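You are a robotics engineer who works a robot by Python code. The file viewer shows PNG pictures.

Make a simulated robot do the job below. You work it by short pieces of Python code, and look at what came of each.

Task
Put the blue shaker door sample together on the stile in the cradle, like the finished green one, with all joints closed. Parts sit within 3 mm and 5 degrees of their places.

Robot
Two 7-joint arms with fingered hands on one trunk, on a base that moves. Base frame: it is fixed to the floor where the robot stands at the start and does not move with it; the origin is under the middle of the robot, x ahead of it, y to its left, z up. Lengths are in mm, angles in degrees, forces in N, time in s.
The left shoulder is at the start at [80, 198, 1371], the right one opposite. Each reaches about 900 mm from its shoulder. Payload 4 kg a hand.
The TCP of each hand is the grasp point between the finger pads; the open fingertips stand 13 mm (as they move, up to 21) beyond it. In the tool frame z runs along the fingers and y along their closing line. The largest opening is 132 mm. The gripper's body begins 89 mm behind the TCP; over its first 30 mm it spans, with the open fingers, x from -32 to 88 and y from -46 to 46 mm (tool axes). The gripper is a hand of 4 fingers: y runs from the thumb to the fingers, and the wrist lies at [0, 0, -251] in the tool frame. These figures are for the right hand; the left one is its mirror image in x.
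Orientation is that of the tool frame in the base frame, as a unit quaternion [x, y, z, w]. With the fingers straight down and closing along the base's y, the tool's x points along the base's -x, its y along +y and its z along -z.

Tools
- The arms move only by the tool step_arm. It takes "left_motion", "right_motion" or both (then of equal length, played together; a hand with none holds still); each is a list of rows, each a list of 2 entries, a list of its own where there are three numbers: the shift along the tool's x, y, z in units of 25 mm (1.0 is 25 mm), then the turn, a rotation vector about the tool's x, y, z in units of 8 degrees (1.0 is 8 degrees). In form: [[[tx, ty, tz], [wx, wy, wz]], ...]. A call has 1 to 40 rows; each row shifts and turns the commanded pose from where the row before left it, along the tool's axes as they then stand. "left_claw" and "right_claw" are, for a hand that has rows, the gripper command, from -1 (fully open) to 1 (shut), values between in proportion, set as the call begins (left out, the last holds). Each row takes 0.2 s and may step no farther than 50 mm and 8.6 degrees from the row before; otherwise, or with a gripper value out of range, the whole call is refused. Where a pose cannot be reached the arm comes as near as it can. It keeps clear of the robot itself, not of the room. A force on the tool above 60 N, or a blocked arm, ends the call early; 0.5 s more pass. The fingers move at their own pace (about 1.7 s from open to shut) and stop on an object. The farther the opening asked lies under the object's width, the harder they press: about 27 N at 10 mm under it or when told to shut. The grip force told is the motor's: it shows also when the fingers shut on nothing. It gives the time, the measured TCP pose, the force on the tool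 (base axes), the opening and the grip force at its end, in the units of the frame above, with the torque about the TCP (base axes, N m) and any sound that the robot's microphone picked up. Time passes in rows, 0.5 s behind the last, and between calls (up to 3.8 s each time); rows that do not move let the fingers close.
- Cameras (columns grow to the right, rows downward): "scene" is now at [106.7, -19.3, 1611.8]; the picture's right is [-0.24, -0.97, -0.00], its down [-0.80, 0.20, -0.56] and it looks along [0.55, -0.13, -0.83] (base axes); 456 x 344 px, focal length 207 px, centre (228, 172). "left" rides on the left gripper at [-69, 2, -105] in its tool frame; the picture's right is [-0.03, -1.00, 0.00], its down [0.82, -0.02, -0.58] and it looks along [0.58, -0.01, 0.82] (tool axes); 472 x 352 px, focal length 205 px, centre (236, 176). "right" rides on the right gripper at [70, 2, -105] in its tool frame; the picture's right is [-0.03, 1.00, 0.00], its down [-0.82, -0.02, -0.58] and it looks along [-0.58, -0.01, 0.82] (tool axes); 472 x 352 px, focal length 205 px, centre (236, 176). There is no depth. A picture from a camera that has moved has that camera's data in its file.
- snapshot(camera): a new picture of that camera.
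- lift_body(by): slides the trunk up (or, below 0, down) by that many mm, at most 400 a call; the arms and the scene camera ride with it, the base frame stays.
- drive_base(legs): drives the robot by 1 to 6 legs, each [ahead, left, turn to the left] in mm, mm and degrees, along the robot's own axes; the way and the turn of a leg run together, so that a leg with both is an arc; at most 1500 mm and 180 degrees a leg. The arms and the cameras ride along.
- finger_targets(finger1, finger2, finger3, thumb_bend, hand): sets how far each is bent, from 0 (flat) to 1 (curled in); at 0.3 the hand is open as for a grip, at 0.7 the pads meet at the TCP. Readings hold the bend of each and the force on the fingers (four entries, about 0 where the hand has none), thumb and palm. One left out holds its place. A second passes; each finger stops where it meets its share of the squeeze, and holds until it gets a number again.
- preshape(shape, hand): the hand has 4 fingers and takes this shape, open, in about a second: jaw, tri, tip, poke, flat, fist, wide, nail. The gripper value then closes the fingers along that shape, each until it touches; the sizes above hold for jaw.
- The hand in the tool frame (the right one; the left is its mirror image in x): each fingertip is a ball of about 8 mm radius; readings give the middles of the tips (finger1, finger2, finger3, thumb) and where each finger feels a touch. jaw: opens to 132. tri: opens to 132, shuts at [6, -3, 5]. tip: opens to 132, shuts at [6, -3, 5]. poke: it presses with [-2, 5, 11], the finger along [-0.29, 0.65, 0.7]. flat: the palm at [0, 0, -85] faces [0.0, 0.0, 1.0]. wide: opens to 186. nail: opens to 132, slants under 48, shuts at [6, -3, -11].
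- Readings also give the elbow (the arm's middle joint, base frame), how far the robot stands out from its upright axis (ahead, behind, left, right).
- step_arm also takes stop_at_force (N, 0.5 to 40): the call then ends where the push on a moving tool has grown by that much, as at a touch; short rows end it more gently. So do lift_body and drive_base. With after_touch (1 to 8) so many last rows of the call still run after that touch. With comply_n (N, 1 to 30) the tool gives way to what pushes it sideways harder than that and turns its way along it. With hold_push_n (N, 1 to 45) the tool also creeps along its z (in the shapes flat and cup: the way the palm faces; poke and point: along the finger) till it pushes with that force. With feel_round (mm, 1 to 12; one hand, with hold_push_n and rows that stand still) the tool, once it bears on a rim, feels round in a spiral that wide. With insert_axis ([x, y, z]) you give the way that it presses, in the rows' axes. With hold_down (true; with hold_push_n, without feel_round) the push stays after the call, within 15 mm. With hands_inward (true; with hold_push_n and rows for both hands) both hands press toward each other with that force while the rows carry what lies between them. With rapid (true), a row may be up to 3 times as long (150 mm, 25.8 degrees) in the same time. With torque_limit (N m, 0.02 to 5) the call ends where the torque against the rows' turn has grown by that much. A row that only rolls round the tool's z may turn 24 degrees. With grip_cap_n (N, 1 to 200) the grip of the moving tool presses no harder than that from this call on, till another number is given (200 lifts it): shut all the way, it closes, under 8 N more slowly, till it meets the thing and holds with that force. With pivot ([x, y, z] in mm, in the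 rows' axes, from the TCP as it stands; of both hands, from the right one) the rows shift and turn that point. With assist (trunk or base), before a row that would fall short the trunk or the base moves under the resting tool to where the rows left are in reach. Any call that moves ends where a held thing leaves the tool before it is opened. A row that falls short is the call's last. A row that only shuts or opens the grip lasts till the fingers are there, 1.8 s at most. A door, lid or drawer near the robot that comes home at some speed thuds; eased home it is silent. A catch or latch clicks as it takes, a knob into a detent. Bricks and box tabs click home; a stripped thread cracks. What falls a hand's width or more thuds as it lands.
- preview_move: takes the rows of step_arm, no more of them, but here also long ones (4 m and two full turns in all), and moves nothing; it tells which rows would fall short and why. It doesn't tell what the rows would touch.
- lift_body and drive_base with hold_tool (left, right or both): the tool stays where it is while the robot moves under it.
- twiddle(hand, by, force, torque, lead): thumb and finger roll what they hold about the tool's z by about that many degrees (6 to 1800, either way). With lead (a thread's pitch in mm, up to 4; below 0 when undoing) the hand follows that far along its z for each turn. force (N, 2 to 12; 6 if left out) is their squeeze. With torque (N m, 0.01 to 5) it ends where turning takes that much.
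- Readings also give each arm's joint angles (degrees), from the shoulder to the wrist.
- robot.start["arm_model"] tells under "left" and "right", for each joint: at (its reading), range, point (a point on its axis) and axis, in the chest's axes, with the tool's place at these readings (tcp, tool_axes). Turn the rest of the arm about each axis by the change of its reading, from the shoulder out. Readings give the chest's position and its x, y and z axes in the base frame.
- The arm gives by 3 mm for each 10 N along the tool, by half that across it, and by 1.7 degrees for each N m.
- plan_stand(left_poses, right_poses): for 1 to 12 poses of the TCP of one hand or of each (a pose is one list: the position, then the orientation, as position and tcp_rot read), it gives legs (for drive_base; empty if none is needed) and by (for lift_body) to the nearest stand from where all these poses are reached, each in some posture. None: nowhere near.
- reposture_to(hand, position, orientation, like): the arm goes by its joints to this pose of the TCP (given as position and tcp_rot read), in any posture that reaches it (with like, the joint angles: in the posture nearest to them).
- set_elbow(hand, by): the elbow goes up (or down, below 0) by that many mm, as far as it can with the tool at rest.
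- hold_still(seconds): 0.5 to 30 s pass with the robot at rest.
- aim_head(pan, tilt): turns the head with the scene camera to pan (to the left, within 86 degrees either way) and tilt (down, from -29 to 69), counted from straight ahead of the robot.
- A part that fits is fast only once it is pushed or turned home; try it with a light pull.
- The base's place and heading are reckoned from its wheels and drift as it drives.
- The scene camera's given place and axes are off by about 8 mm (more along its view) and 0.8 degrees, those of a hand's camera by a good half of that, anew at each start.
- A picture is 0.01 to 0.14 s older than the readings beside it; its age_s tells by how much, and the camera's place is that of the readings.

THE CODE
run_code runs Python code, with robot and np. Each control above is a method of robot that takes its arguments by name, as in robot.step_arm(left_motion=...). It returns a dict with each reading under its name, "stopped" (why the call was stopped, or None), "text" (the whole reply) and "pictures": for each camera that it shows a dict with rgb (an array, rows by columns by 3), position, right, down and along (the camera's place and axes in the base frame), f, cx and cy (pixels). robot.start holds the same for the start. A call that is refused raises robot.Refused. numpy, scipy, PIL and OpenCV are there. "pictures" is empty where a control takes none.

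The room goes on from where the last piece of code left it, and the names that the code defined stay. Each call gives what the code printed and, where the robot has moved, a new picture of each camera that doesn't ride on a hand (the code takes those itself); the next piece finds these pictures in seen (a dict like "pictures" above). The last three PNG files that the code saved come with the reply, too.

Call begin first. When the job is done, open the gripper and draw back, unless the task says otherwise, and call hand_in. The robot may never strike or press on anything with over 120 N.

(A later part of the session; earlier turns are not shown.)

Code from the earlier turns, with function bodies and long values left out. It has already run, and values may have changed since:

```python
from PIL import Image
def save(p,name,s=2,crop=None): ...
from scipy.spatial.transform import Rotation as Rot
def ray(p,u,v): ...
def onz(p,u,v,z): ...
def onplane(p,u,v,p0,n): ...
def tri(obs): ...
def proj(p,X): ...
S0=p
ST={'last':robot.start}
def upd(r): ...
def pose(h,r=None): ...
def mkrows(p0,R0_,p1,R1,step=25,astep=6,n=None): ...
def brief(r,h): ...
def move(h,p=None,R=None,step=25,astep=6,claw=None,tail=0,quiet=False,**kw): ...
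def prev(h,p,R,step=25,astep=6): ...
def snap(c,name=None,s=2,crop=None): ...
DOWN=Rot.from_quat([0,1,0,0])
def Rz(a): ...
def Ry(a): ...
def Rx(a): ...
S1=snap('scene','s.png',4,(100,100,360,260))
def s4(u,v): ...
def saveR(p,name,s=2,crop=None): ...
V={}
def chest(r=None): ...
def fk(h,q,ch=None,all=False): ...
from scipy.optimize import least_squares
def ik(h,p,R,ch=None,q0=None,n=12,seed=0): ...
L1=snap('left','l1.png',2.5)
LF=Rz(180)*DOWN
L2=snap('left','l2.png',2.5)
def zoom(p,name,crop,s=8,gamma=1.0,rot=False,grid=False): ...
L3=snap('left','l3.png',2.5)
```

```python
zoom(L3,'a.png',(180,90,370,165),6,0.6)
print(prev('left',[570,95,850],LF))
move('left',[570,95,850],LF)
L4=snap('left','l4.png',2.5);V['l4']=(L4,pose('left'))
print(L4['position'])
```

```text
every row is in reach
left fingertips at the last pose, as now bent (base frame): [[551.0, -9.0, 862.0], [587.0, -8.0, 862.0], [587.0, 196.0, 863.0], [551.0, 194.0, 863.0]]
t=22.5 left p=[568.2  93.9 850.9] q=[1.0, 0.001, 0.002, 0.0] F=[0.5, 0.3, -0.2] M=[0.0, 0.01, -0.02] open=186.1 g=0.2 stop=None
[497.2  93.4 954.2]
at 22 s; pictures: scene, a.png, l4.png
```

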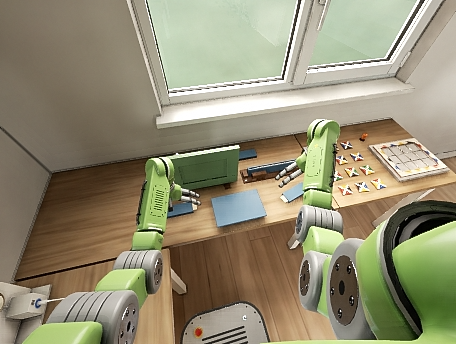

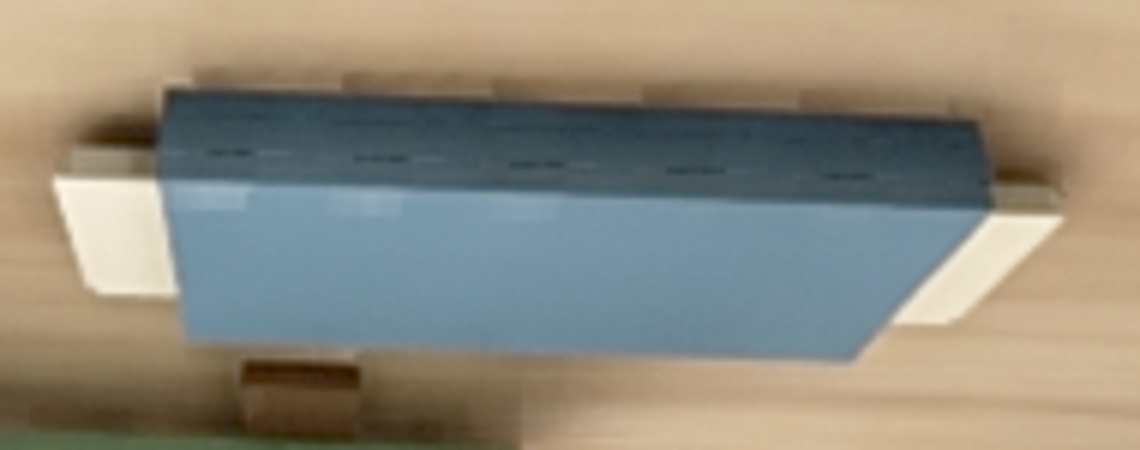

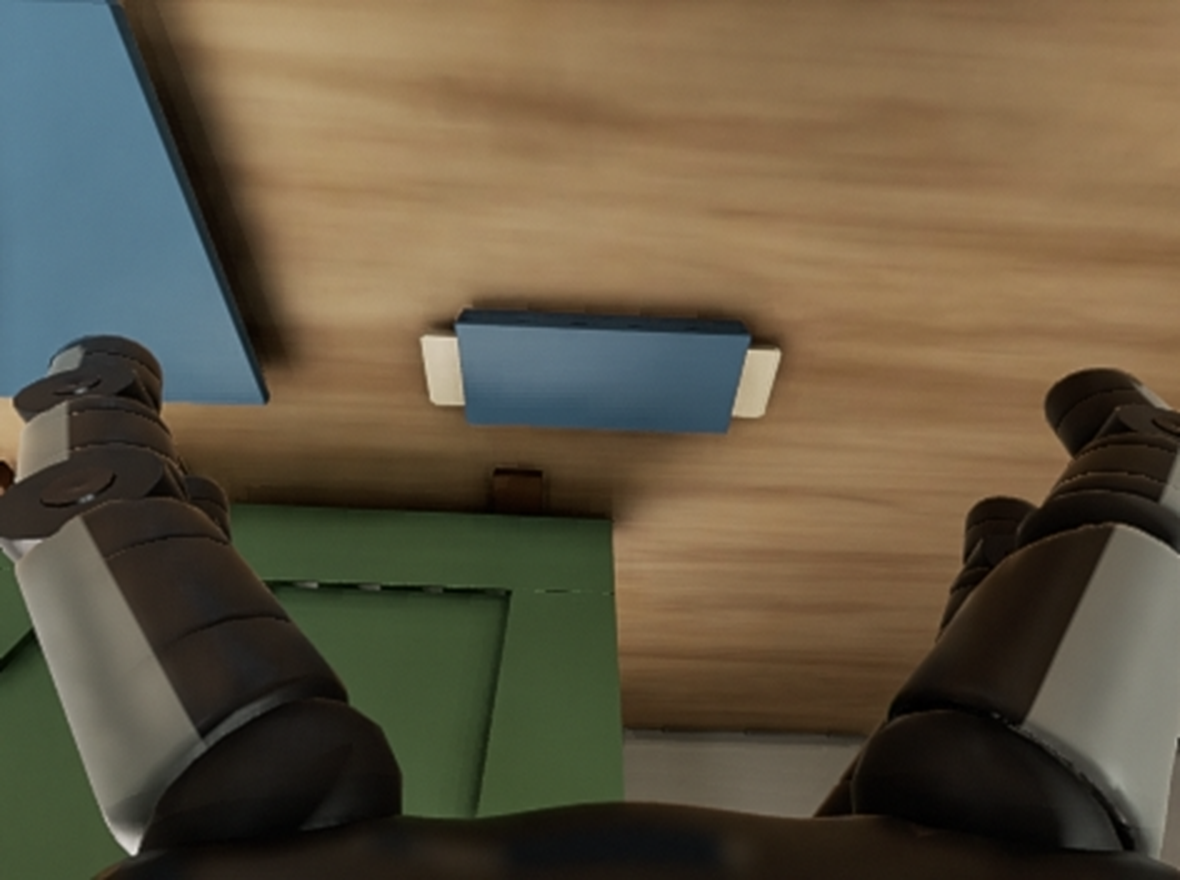

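```python
move('left',[560,200,850],LF)
print(prev('left',[570,230,810],Rz(-70)*LF))
move('left',[570,230,810],Rz(-70)*LF)
L5=snap('left','l5.png',2.5);V['l5']=(L5,pose('left'))
print(L5['position'],ST['last']['left_joint angles'])
```

```text
t=24.0 left p=[560.5 199.  846.7] q=[1.0, 0.001, -0.001, 0.0] F=[0.3, 0.5, 0.7] M=[0.0, 0.01, 0.0] open=186.1 g=0.0 stop=None
every row is in reach
left fingertips at the last pose, as now bent (base frame): [[468.0, 213.0, 824.0], [480.0, 179.0, 824.0], [672.0, 248.0, 824.0], [659.0, 282.0, 825.0]]
t=27.0 left p=[568.6 231.3 810.3] q=[0.818, -0.575, -0.001, 0.001] F=[-1.3, -0.2, 0.5] M=[0.02, 0.03, -0.01] open=186.1 g=0.0 stop=None
[544.4 295.6 915.3] [4.0, 26.0, 1.5, 63.8, 143.9, 111.4, -20.4]
at 27 s; pictures: scene, l5.png
```

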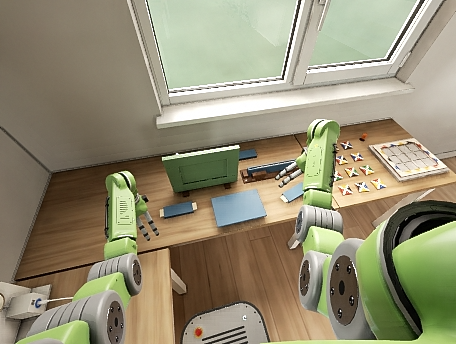

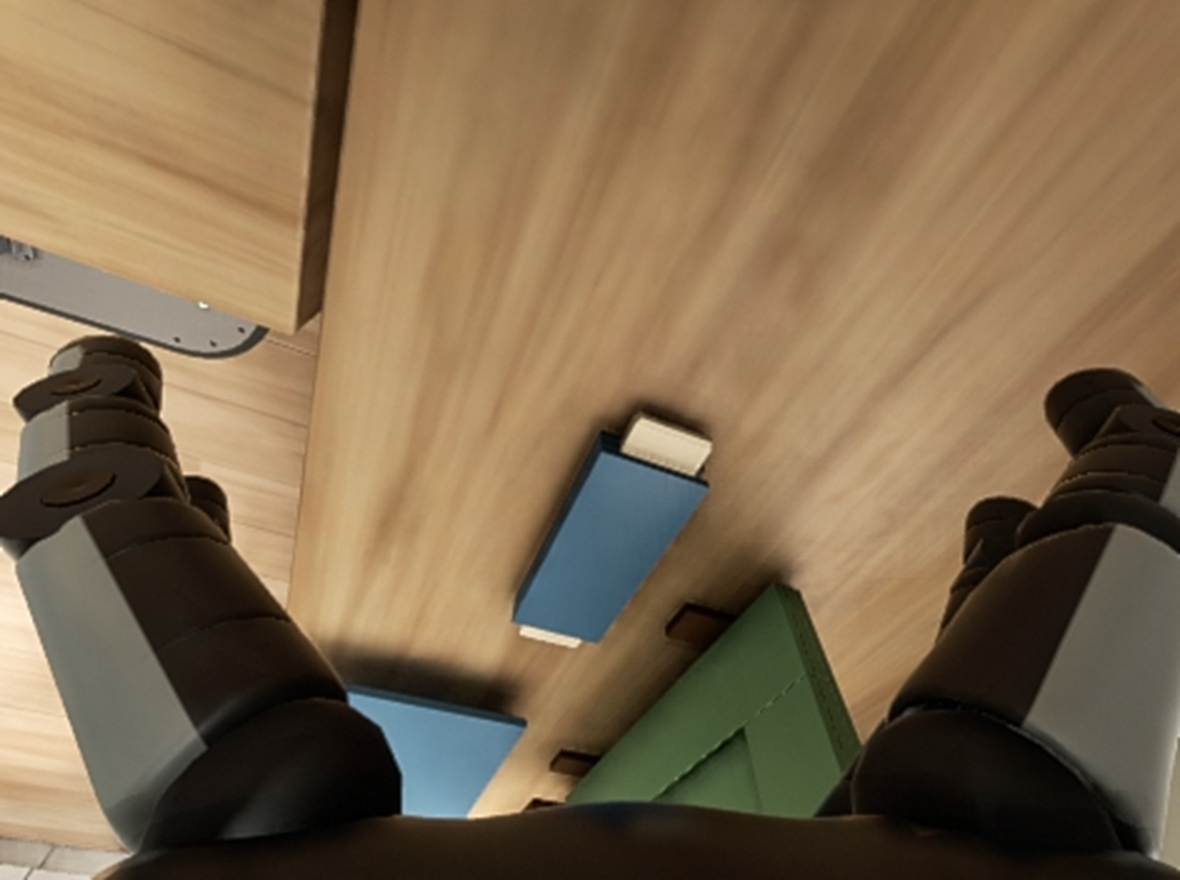

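```python
from scipy.ndimage import map_coordinates, gaussian_filter
from PIL import ImageDraw
# image coords: continuous, pixel i covers [i,i+1)
def samp(img,uv):
    return np.stack([map_coordinates(img[...,c],[uv[...,1]-0.5,uv[...,0]-0.5],order=1,mode='nearest') for c in range(3)],-1)
def edgepts(p,a,b,w=2.5,trim=0.12,n=None,mode=None):
    img=gaussian_filter(p['rgb'].astype(float),(0.5,0.5,0))
    a=np.array(a,float);b=np.array(b,float);L=np.linalg.norm(b-a);t=(b-a)/L;nn=np.array([-t[1],t[0]])
    n=n or max(5,int(L))
    ss=np.linspace(trim,1-trim,n);off=np.arange(-w-0.5,w+0.51,0.25)
    P=a+ss[:,None,None]*(b-a)+off[None,:,None]*nn
    c=samp(img,P)
    d=c[:,4:]-c[:,:-4]
    g=np.linalg.norm(d,axis=-1) if mode is None else np.abs(d@np.array(mode,float))
    o=off[2:-2];out=[]
    for i in range(n):
        k=g[i].argmax()
        if k==0 or k==len(o)-1: continue
        lo=max(0,k-3);hi=min(len(o),k+4);ww=np.clip(g[i,lo:hi]-0.6*g[i,k],0,None)
        out.append(a+ss[i]*(b-a)+nn*(ww@o[lo:hi])/ww.sum())
    return np.array(out)
def fitline(P):
    w=np.ones(len(P))
    for it in range(8):
        c=(w@P)/w.sum();u,s,vt=np.linalg.svd((P-c)*np.sqrt(w)[:,None]);n=vt[1];r=(P-c)@n;w=1/(1+(r/0.3)**2)
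    return np.r_[n,-n@c]
def refpoly(p,C,w=2.0,mode=None):
    C=np.array(C,float)
    for it in range(2):
        Ls=[fitline(edgepts(p,C[i],C[(i+1)%len(C)],w if it==0 else 1.25,mode=mode)) for i in range(len(C))]
        C=np.array([(lambda x:x[:2]/x[2])(np.cross(Ls[i-1],Ls[i])) for i in range(len(C))])
    return C
def overlay(p,name,polys=(),pts=(),crop=None,s=4,gamma=1.0,rot=False):
    crop=crop or (0,0,p['rgb'].shape[1],p['rgb'].shape[0])
    a=((p['rgb'].astype(float)/255)**gamma*255).astype(np.uint8)
    im=Image.fromarray(a).crop(crop);im=im.resize((int(im.width*s),int(im.height*s)),Image.BICUBIC);d=ImageDraw.Draw(im)
    T=lambda q:((q[0]-crop[0])*s,(q[1]-crop[1])*s)
    for P in polys: d.line([T(q) for q in list(P)+([P[0]] if len(P)>2 else [])],fill=(255,0,0),width=1)
    for q in pts:
        x,y=T(q);d.ellipse([x-3,y-3,x+3,y+3],outline=(255,0,255))
    if rot: im=im.rotate(180)
    im.save(name);return im
# rail top face corners order: near-right(-y), near-left(+y), far-left, far-right
RL={'l1':[(494,484),(686,487),(678,542),(496,540)],'l3':[(517,301),(864,312),(806,377),(527,368)],'l4':[(455,323),(751,336),(727,433),(467,423)],'l5':[(513,622),(602,451),(709,486),(598,643)]}
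OBS={}
ims=[]
for k,C in RL.items():
    C2=refpoly(V[k][0],np.array(C)/2.5);OBS[k]=C2;print(k,np.round(C2-np.array(C)/2.5,2).tolist())
for i in range(4):print(tri([(V[k][0],*OBS[k][i]) for k in OBS]))
```

```text
l1 [[-1.01, -0.26], [0.76, 0.31], [-0.04, 0.69], [0.6, -0.21]]
l3 [[-0.46, -0.35], [0.37, 0.21], [-0.67, -0.35], [0.16, 0.01]]
l4 [[0.15, 0.39], [0.07, 0.06], [-0.1, 0.68], [0.05, 0.26]]
l5 [[-0.63, 0.07], [0.92, -1.83], [2.19, -0.99], [-0.2, 0.29]]
(array([594.7,  32. , 727.8]), array([1.3, 0.6, 1.3, 1.8]))
(array([597.4, 171.4, 727.6]), array([1.4, 1. , 1.8, 1.6]))
(array([654.4, 170.5, 727.3]), array([1.4, 0.9, 1.5, 1.6]))
(array([650.4,  31.3, 728.3]), array([1.4, 0.9, 1.3, 1.6]))
at 27 s; pictures: none, as the robot has not moved
```

```python
MOUNT={'left':np.zeros(6),'right':np.zeros(6),'scene':np.zeros(6)}
def camR(p):
    M=np.array([p['right'],p['down'],p['along']],float).T
    u,s,vt=np.linalg.svd(M);return u@vt
def corr(p,m):
    R=camR(p);q=dict(p);q['position']=np.array(p['position'])+R@m[:3]
    R2=R@Rot.from_rotvec(np.radians(m[3:6])).as_matrix()
    q['right'],q['down'],q['along']=R2.T
    return q
def rect(c,yaw,L,W):
    return np.array(c)+Rz(yaw).apply([[-W/2,-L/2,0],[-W/2,L/2,0],[W/2,L/2,0],[W/2,-L/2,0]])
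keys=list(OBS)
def f(x):
    m=x[:6];X=rect(x[6:9],*x[9:12]);res=[m[:3]/3,m[3:]/0.4]
    for j,k in enumerate(keys):
        e=x[12+6*j:18+6*j]
        res+= [((proj(corr(V[k][0],m+e),X)-OBS[k])/0.3).ravel(),e[:3]/0.3,e[3:]/0.08]
    return np.concatenate(res)
s=least_squares(f,np.r_[np.zeros(6),624,101,728,0,139,56,np.zeros(6*len(keys))],loss='soft_l1')
print(np.round(s.x[:12],2).tolist(),s.cost);print(np.sqrt(np.diag(np.linalg.inv(s.jac.T@s.jac)))[:12].round(2).tolist())
for k in keys: print(k,np.round(proj(corr(V[k][0],s.x[:6]),rect(s.x[6:9],*s.x[9:12]))-OBS[k],2).tolist())
overlay(L5,'a.png',[OBS['l5']],crop=(190,150,310,270),s=8,gamma=0.6)
```

```text
[-1.79, 3.04, -1.28, 0.01, 0.03, 0.04, 624.49, 99.59, 731.4, -1.16, 139.0, 56.36] 7.490879789884556
[1.45, 1.36, 1.88, 0.2, 0.2, 0.21, 0.79, 0.88, 1.52, 0.28, 1.1, 0.54]
l1 [[0.11, 0.41], [0.44, 0.47], [0.27, 0.41], [0.02, 0.57]]
l3 [[0.5, -0.08], [0.44, -0.16], [0.34, -0.07], [0.33, -0.31]]
l4 [[-0.91, -0.19], [-0.87, 0.27], [-0.67, -0.06], [-1.06, 0.23]]
l5 [[-0.03, -0.54], [-0.03, -0.21], [-0.38, -0.19], [0.45, -0.48]]
at 27 s; pictures: a.png
```

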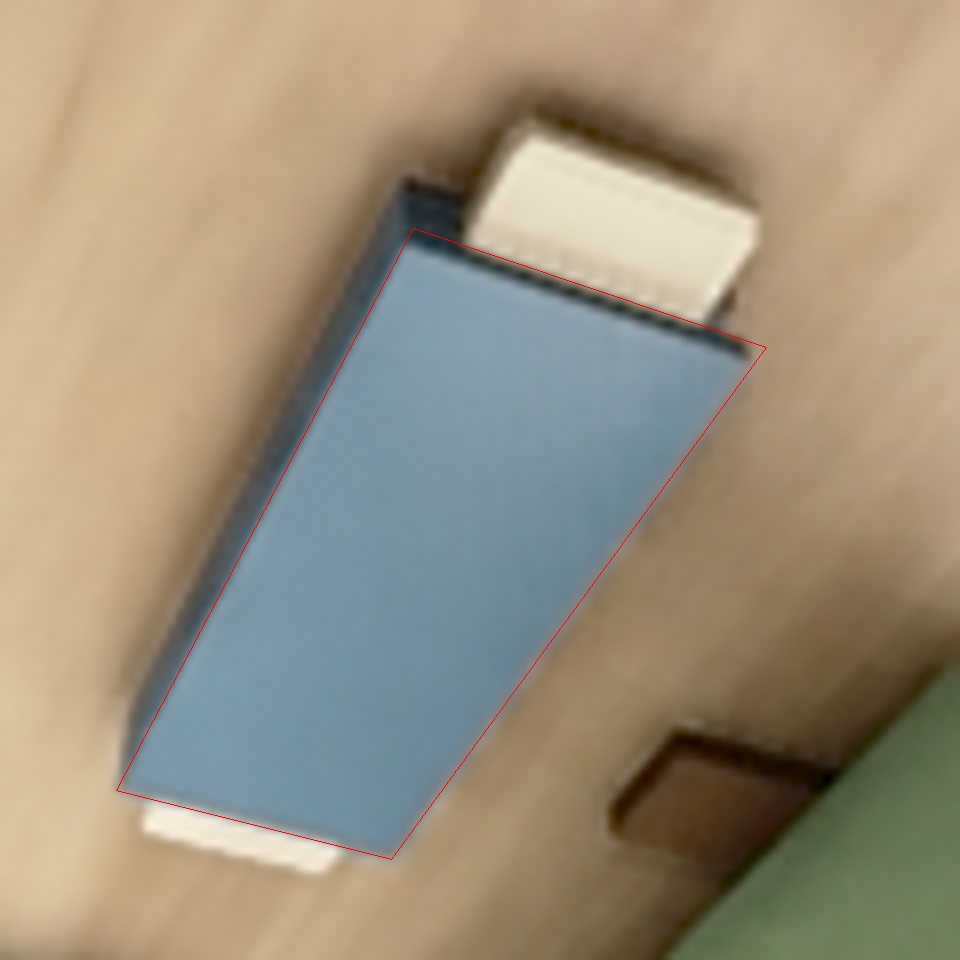

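```python
MOUNT['left']=s.x[:6].copy()
S2=snap('scene');V['s2']=(S2,None)
move('left',[480,260,900],Rz(-30)*LF)
move('left',[380,260,930],LF)
move('right',[380,-300,930],DOWN)
r=upd(robot.drive_base(legs=[[0,-260,0],[170,0,0]]));print(r['text'])
r=upd(robot.aim_head(pan=0,tilt=55))
S3=snap('scene','s.png',3);V['s3']=(S3,None)
```

```text
t=28.8 left p=[479.5 259.2 899.1] q=[0.967, -0.256, 0.002, -0.001] F=[-0.3, 0.2, -0.4] M=[-0.03, 0.01, -0.02] open=186.1 g=0.0 stop=None
t=30.3 left p=[382.4 260.  931.5] q=[1.0, -0.002, -0.002, -0.002] F=[-0.9, 0.1, 0.1] M=[0.0, 0.01, -0.02] open=186.1 g=0.0 stop=None
t=32.5 right p=[ 380.6 -299.9  927.6] q=[0.001, 1.0, -0.001, -0.002] F=[0.4, 0.5, -0.4] M=[0.02, 0.02, 0.0] open=183.5 g=0.0 stop=None
t: 36.3
left_position: [553.3, -7.3, 931.5]
left_tcp_rot: [1.0, -0.003, -0.002, 0.0]
left_force: [0.3, -0.3, -0.4]
left_moment: [0.02, -0.01, 0.02]
left_opening: 186.1
left_grasp_force: 0.1
left_shape: wide
left_bend: [0.02, 0.02, 0.02, 0.0]
left_finger forces: [0.0, 0.0, 0.0, 0.1, 0.0, 0.0]
left_fingertips: [[-17.9, 102.2, -12.5], [17.3, 102.0, -13.2], [18.1, -101.4, -13.1], [-18.0, -100.8, -14.0]]
left_joint angles: [11.7, -23.4, 41.9, 99.8, 104.9, 164.7, 3.0]
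left_elbow: [269.2, -63.9, 1070.0]
right_position: [549.9, -566.6, 928.2]
right_tcp_rot: [0.0, 1.0, 0.0, 0.002]
right_force: [0.4, 0.2, 0.7]
right_moment: [0.0, 0.03, 0.0]
right_opening: 183.5
right_grasp_force: 0.1
right_shape: wide
right_bend: [0.03, 0.03, 0.03, 0.0]
right_finger forces: [0.0, 0.0, 0.0, 0.0, 0.1, 0.0]
right_fingertips: [[18.2, 100.2, -12.0], [-19.0, 100.9, -11.4], [-18.2, -100.6, -11.8], [17.9, -99.3, -13.5]]
right_joint angles: [18.8, -27.9, 51.9, 90.6, 116.3, 152.3, 7.4]
right_elbow: [272.5, -471.5, 1084.2]
trunk travel left (down, up): [-782.0, 58.0]
robot x, y, heading: [167.8, -263.6, -0.1]
stands out: [432.0, 275.0, 373.0, 412.0]
chest position: [174.0, -267.3, 1371.8]
chest axes: [[1.0, -0.0003, -0.0022], [0.0003, 1.0, 0.0001], [0.0022, -0.0001, 1.0]]
head pan, tilt: [-14.0, 51.9]
at 38 s; pictures: scene, s.png
```

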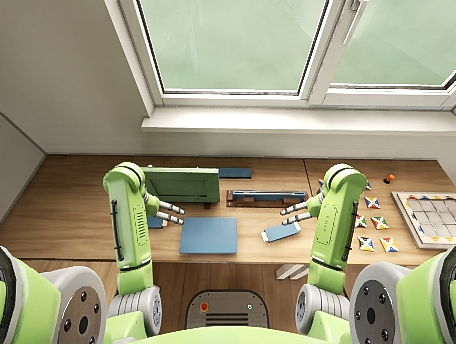

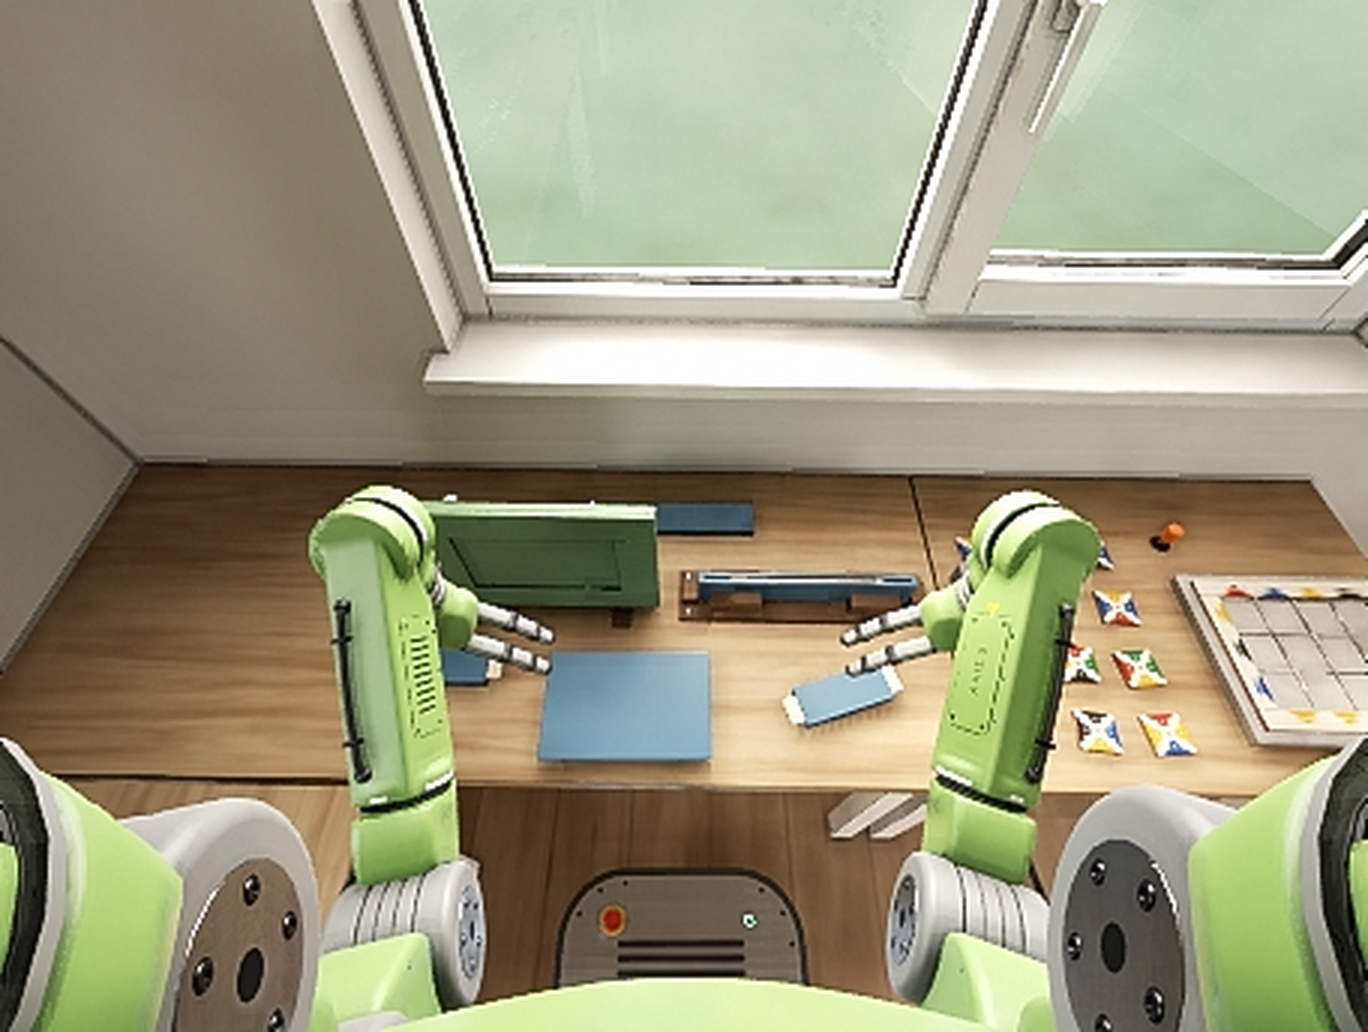

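```python
print('sill',tri([(S1,*s4(230,108)),(S3,424/3,380/3)]),tri([(S0,140+62/4,100+30/4),(S3,424/3,380/3)]))
print('wall',onz(S3,910/3,477/3,711),'stile2',onz(S3,755/3,503/3,731),onz(S3,755/3,531/3,731))
print('green top',tri([(S1,*s4(558,203)),(S3,656/3,517/3)]))
W={}
def view(k,h,p,R,**kw):
    move(h,p,R,tail=1,**kw)
    r=upd(robot.hold_still(seconds=0.5))
    q=snap(h,k+'.png',2.5);W[k]=q;q['hand']=h;q['pose']=pose(h);return q
print(prev('right',[760,-450,880],DOWN))
```

```text
sill (array([978.2, 123.5, 968.9]), array([1., 1.])) (array([982. , 125.6, 963.5]), array([0.5, 0.5]))
wall [ 997.4 -685.2  711. ] stile2 [ 922.9 -391.1  731. ] [ 863.9 -387.3  731. ]
green top (array([ 736.6, -230.2,  956.2]), array([0., 0.]))
every row is in reach
right fingertips at the last pose, as now bent (base frame): [[741.0, -349.0, 891.0], [777.0, -349.0, 891.0], [777.0, -551.0, 891.0], [741.0, -550.0, 893.0]]
at 38 s; pictures: scene
```

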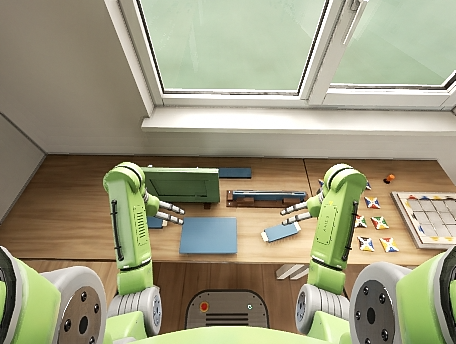

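```python
view('c1','right',[640,-450,880],DOWN)
view('c2','right',[760,-450,880],DOWN)
view('c3','right',[780,-560,850],DOWN)
```

```text
t=39.6 right p=[ 640.8 -449.2  880.1] q=[0.0, 1.0, -0.001, 0.002] F=[-0.4, -0.5, 0.0] M=[0.0, 0.01, -0.03] open=183.5 g=0.1 stop=None
t=41.6 right p=[ 759.1 -452.2  879.4] q=[0.0, 1.0, -0.001, -0.002] F=[-0.5, 0.0, 0.3] M=[0.0, 0.02, 0.02] open=183.5 g=0.1 stop=None
t=43.7 right p=[ 780.4 -560.5  849.8] q=[0.0, 1.0, -0.001, -0.001] F=[0.5, -0.7, -0.6] M=[0.03, 0.02, -0.04] open=183.5 g=0.1 stop=None
at 44 s; pictures: scene, c1.png, c2.png, c3.png
```

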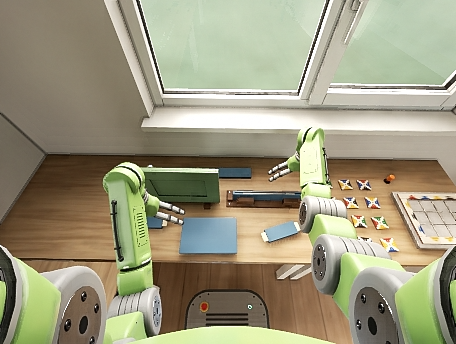

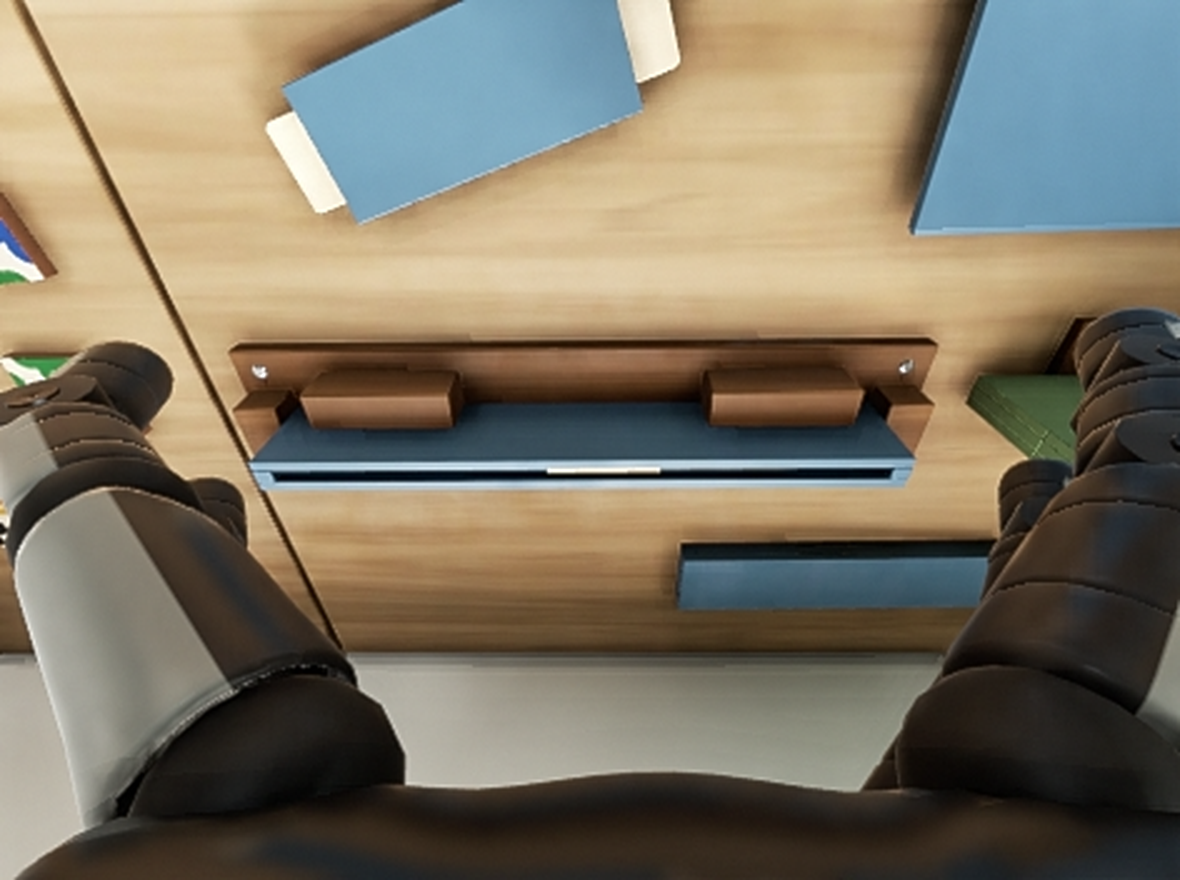

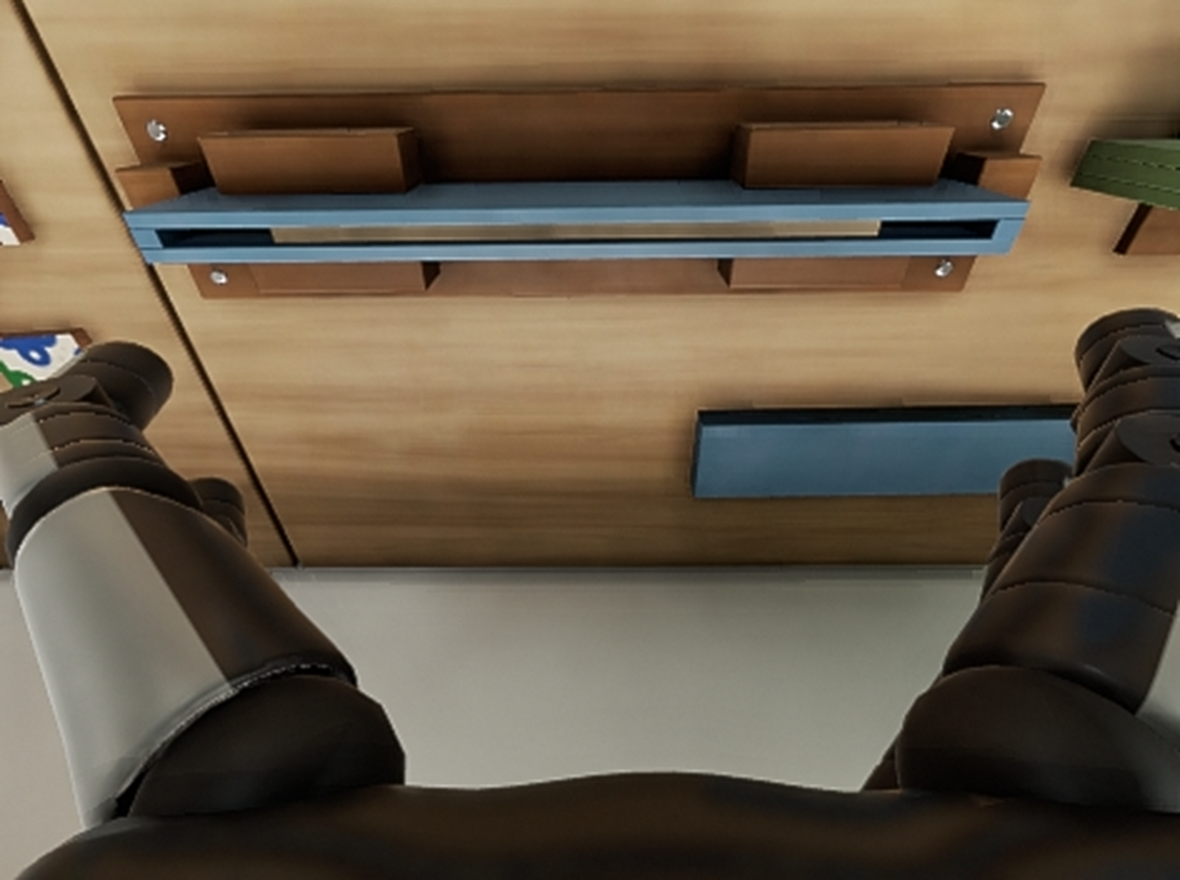

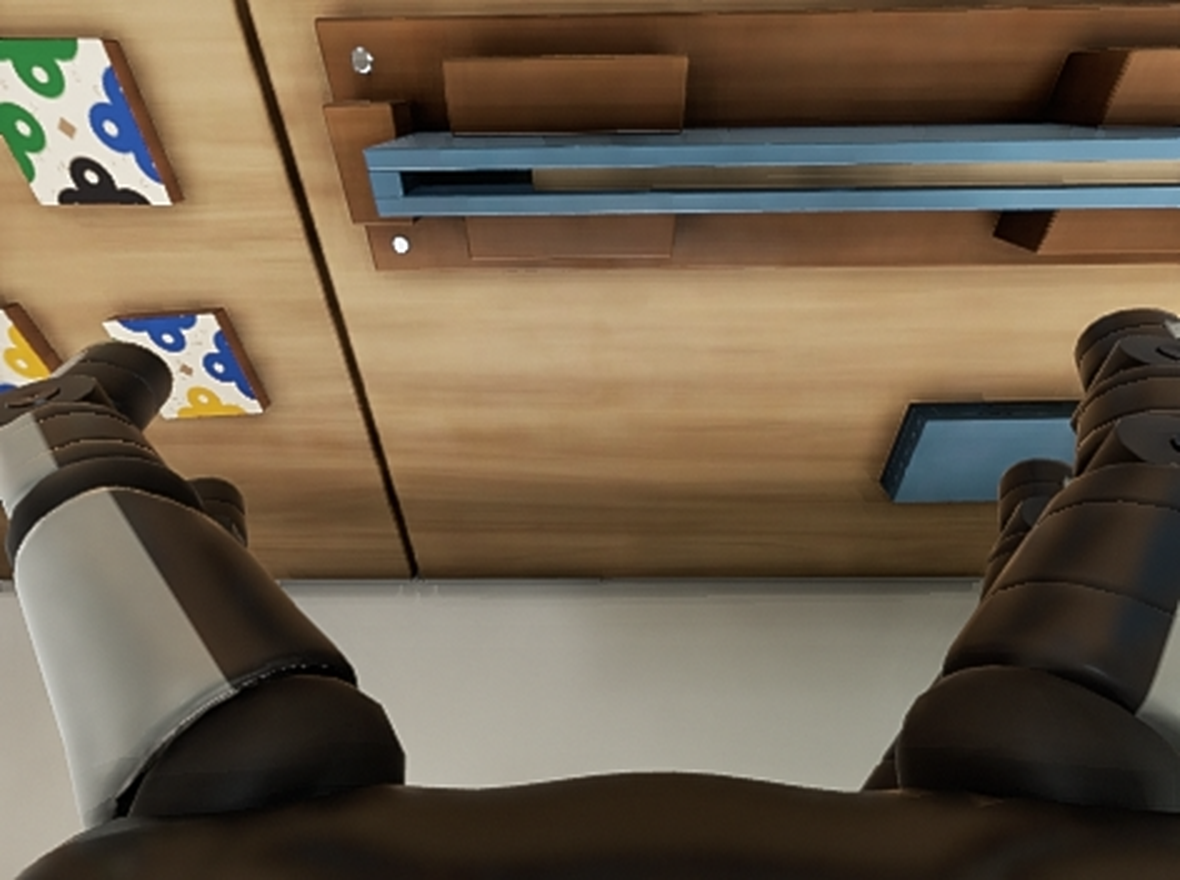

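```python
view('c4','right',[785,-385,860],DOWN)
print(prev('right',[830,-400,860],Ry(-30)*DOWN))
view('c5','right',[840,-400,850],Ry(-25)*DOWN)
view('c6','right',[730,-540,880],Rz(75)*DOWN)
```

```text
t=46.7 right p=[ 784.3 -384.2  860.6] q=[-0.001, 1.0, 0.002, -0.001] F=[-0.6, 0.2, 0.1] M=[-0.02, -0.01, 0.0] open=183.5 g=0.0 stop=None
every row is in reach
right fingertips at the last pose, as now bent (base frame): [[808.0, -299.0, 861.0], [840.0, -299.0, 880.0], [839.0, -501.0, 879.0], [807.0, -500.0, 863.0]]
t=48.7 right p=[ 838.7 -401.5  853. ] q=[-0.001, 0.976, 0.001, 0.217] F=[0.5, 0.9, -0.6] M=[-0.02, 0.01, -0.01] open=183.5 g=0.0 stop=None
t=52.9 right p=[ 730.7 -538.8  875.9] q=[-0.606, 0.795, -0.001, -0.001] F=[-1.0, 0.6, 1.2] M=[0.02, 0.01, 0.0] open=183.5 g=0.1 stop=None
at 53 s; pictures: scene, c4.png, c5.png, c6.png
```

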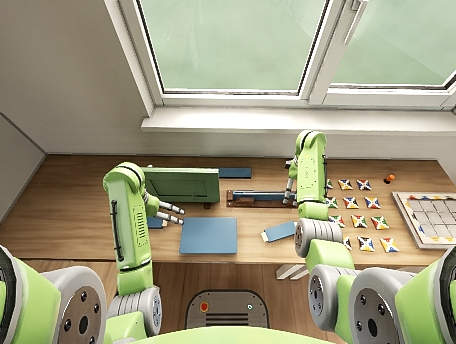

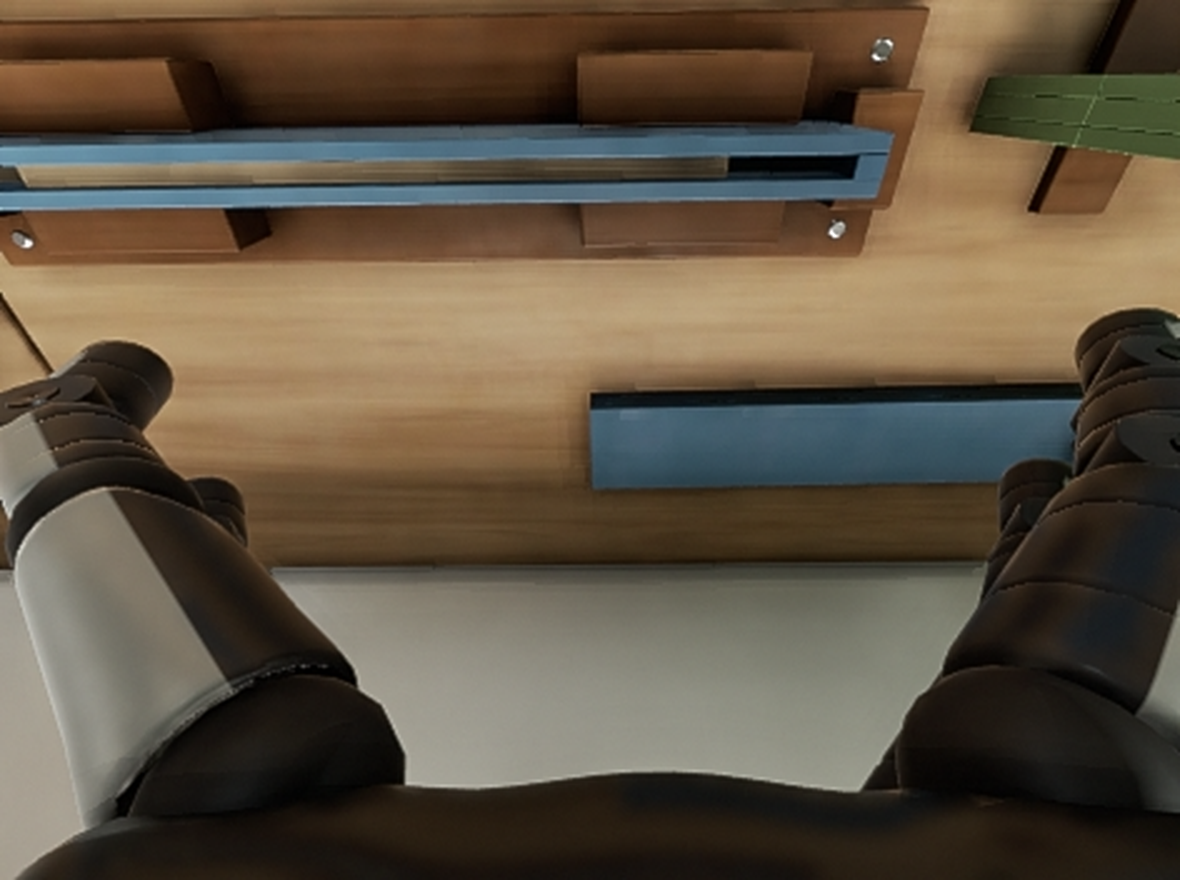

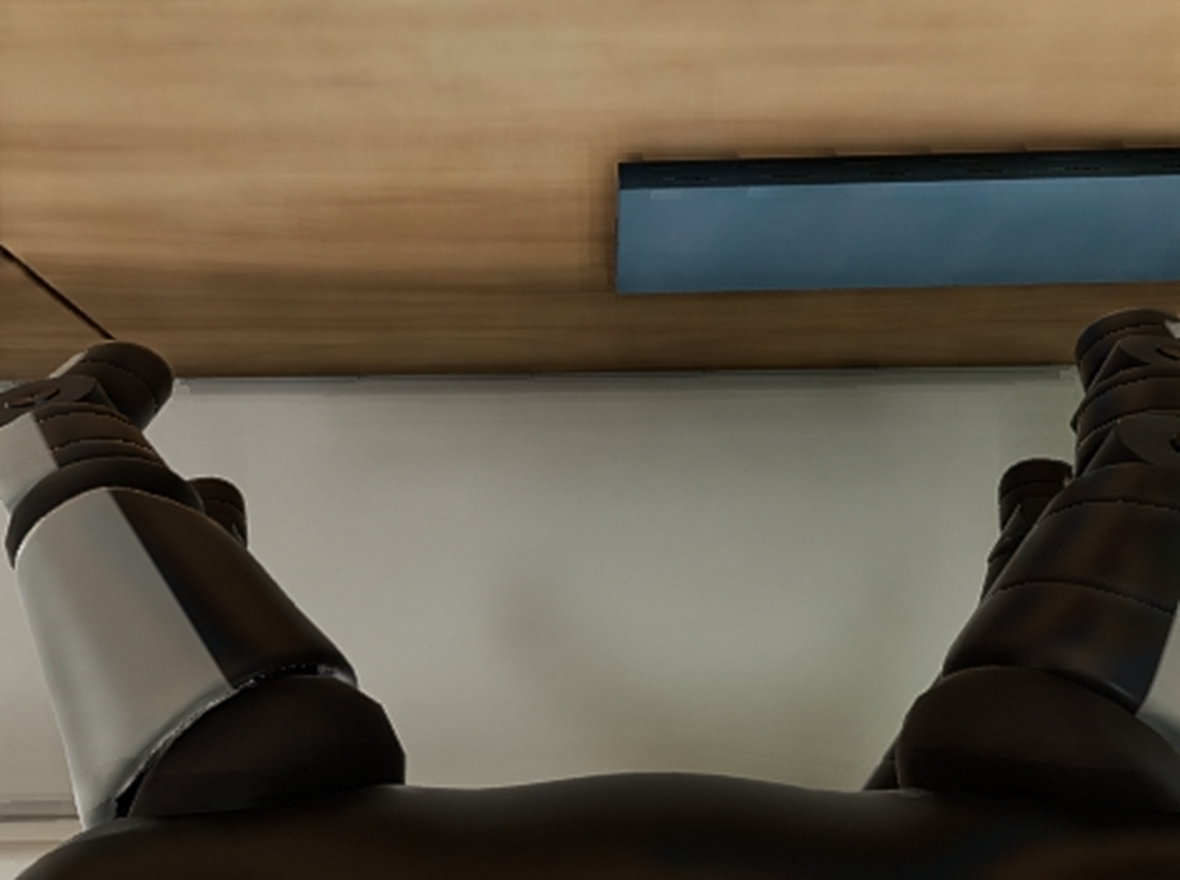

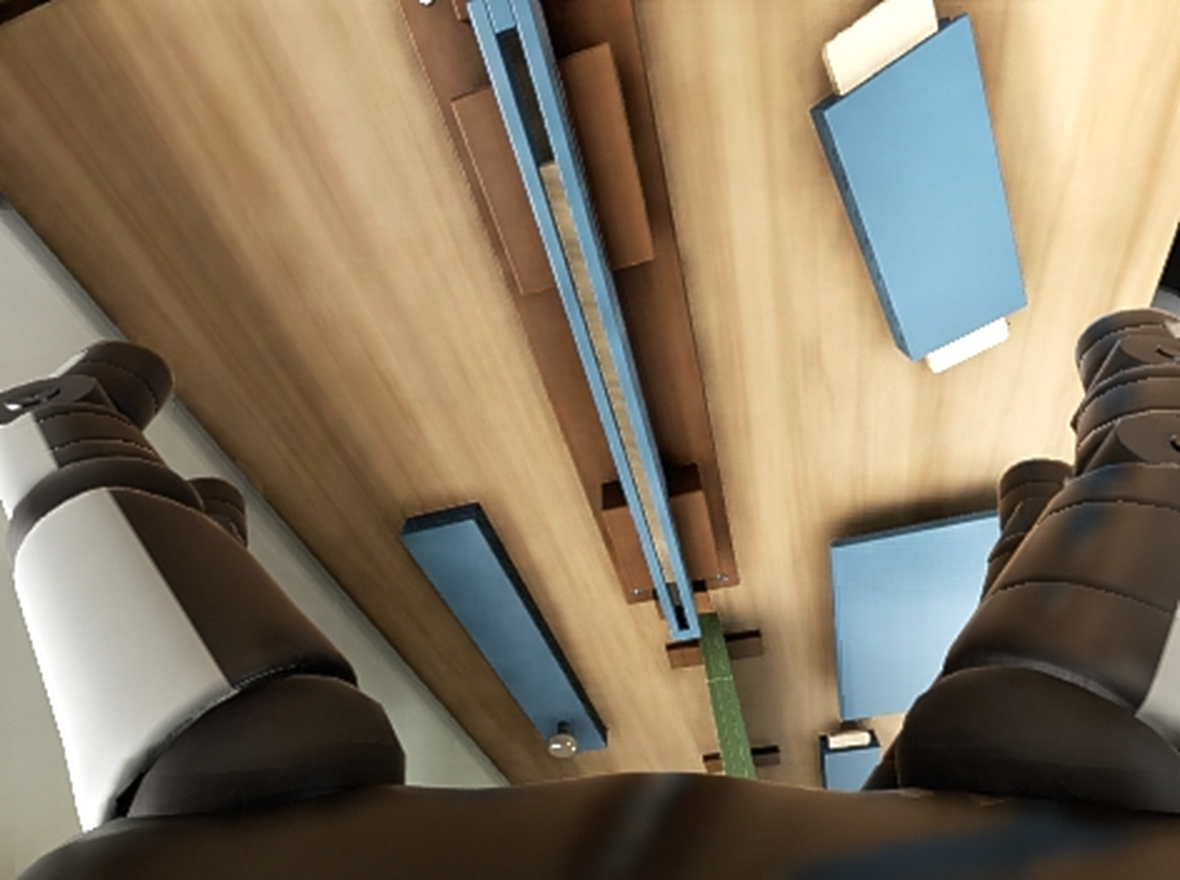

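```python
zoom(W['c6'],'a.png',(300,0,430,160),6,0.7)
view('c7','right',[800,-420,950],Rz(80)*DOWN)
view('c8','right',[560,-490,830],Rz(15)*Ry(-20)*DOWN)
```

```text
t=55.5 right p=[ 799.8 -419.6  951.3] q=[-0.643, 0.766, 0.0, -0.002] F=[-0.2, 0.6, 0.0] M=[0.02, -0.01, -0.01] open=183.5 g=0.0 stop=None
t=59.0 right p=[ 559.3 -488.8  828.1] q=[-0.132, 0.976, 0.023, 0.174] F=[-0.5, 0.6, 0.3] M=[0.02, 0.0, -0.02] open=183.5 g=0.1 stop=None
at 59 s; pictures: scene, a.png, c7.png, c8.png
```

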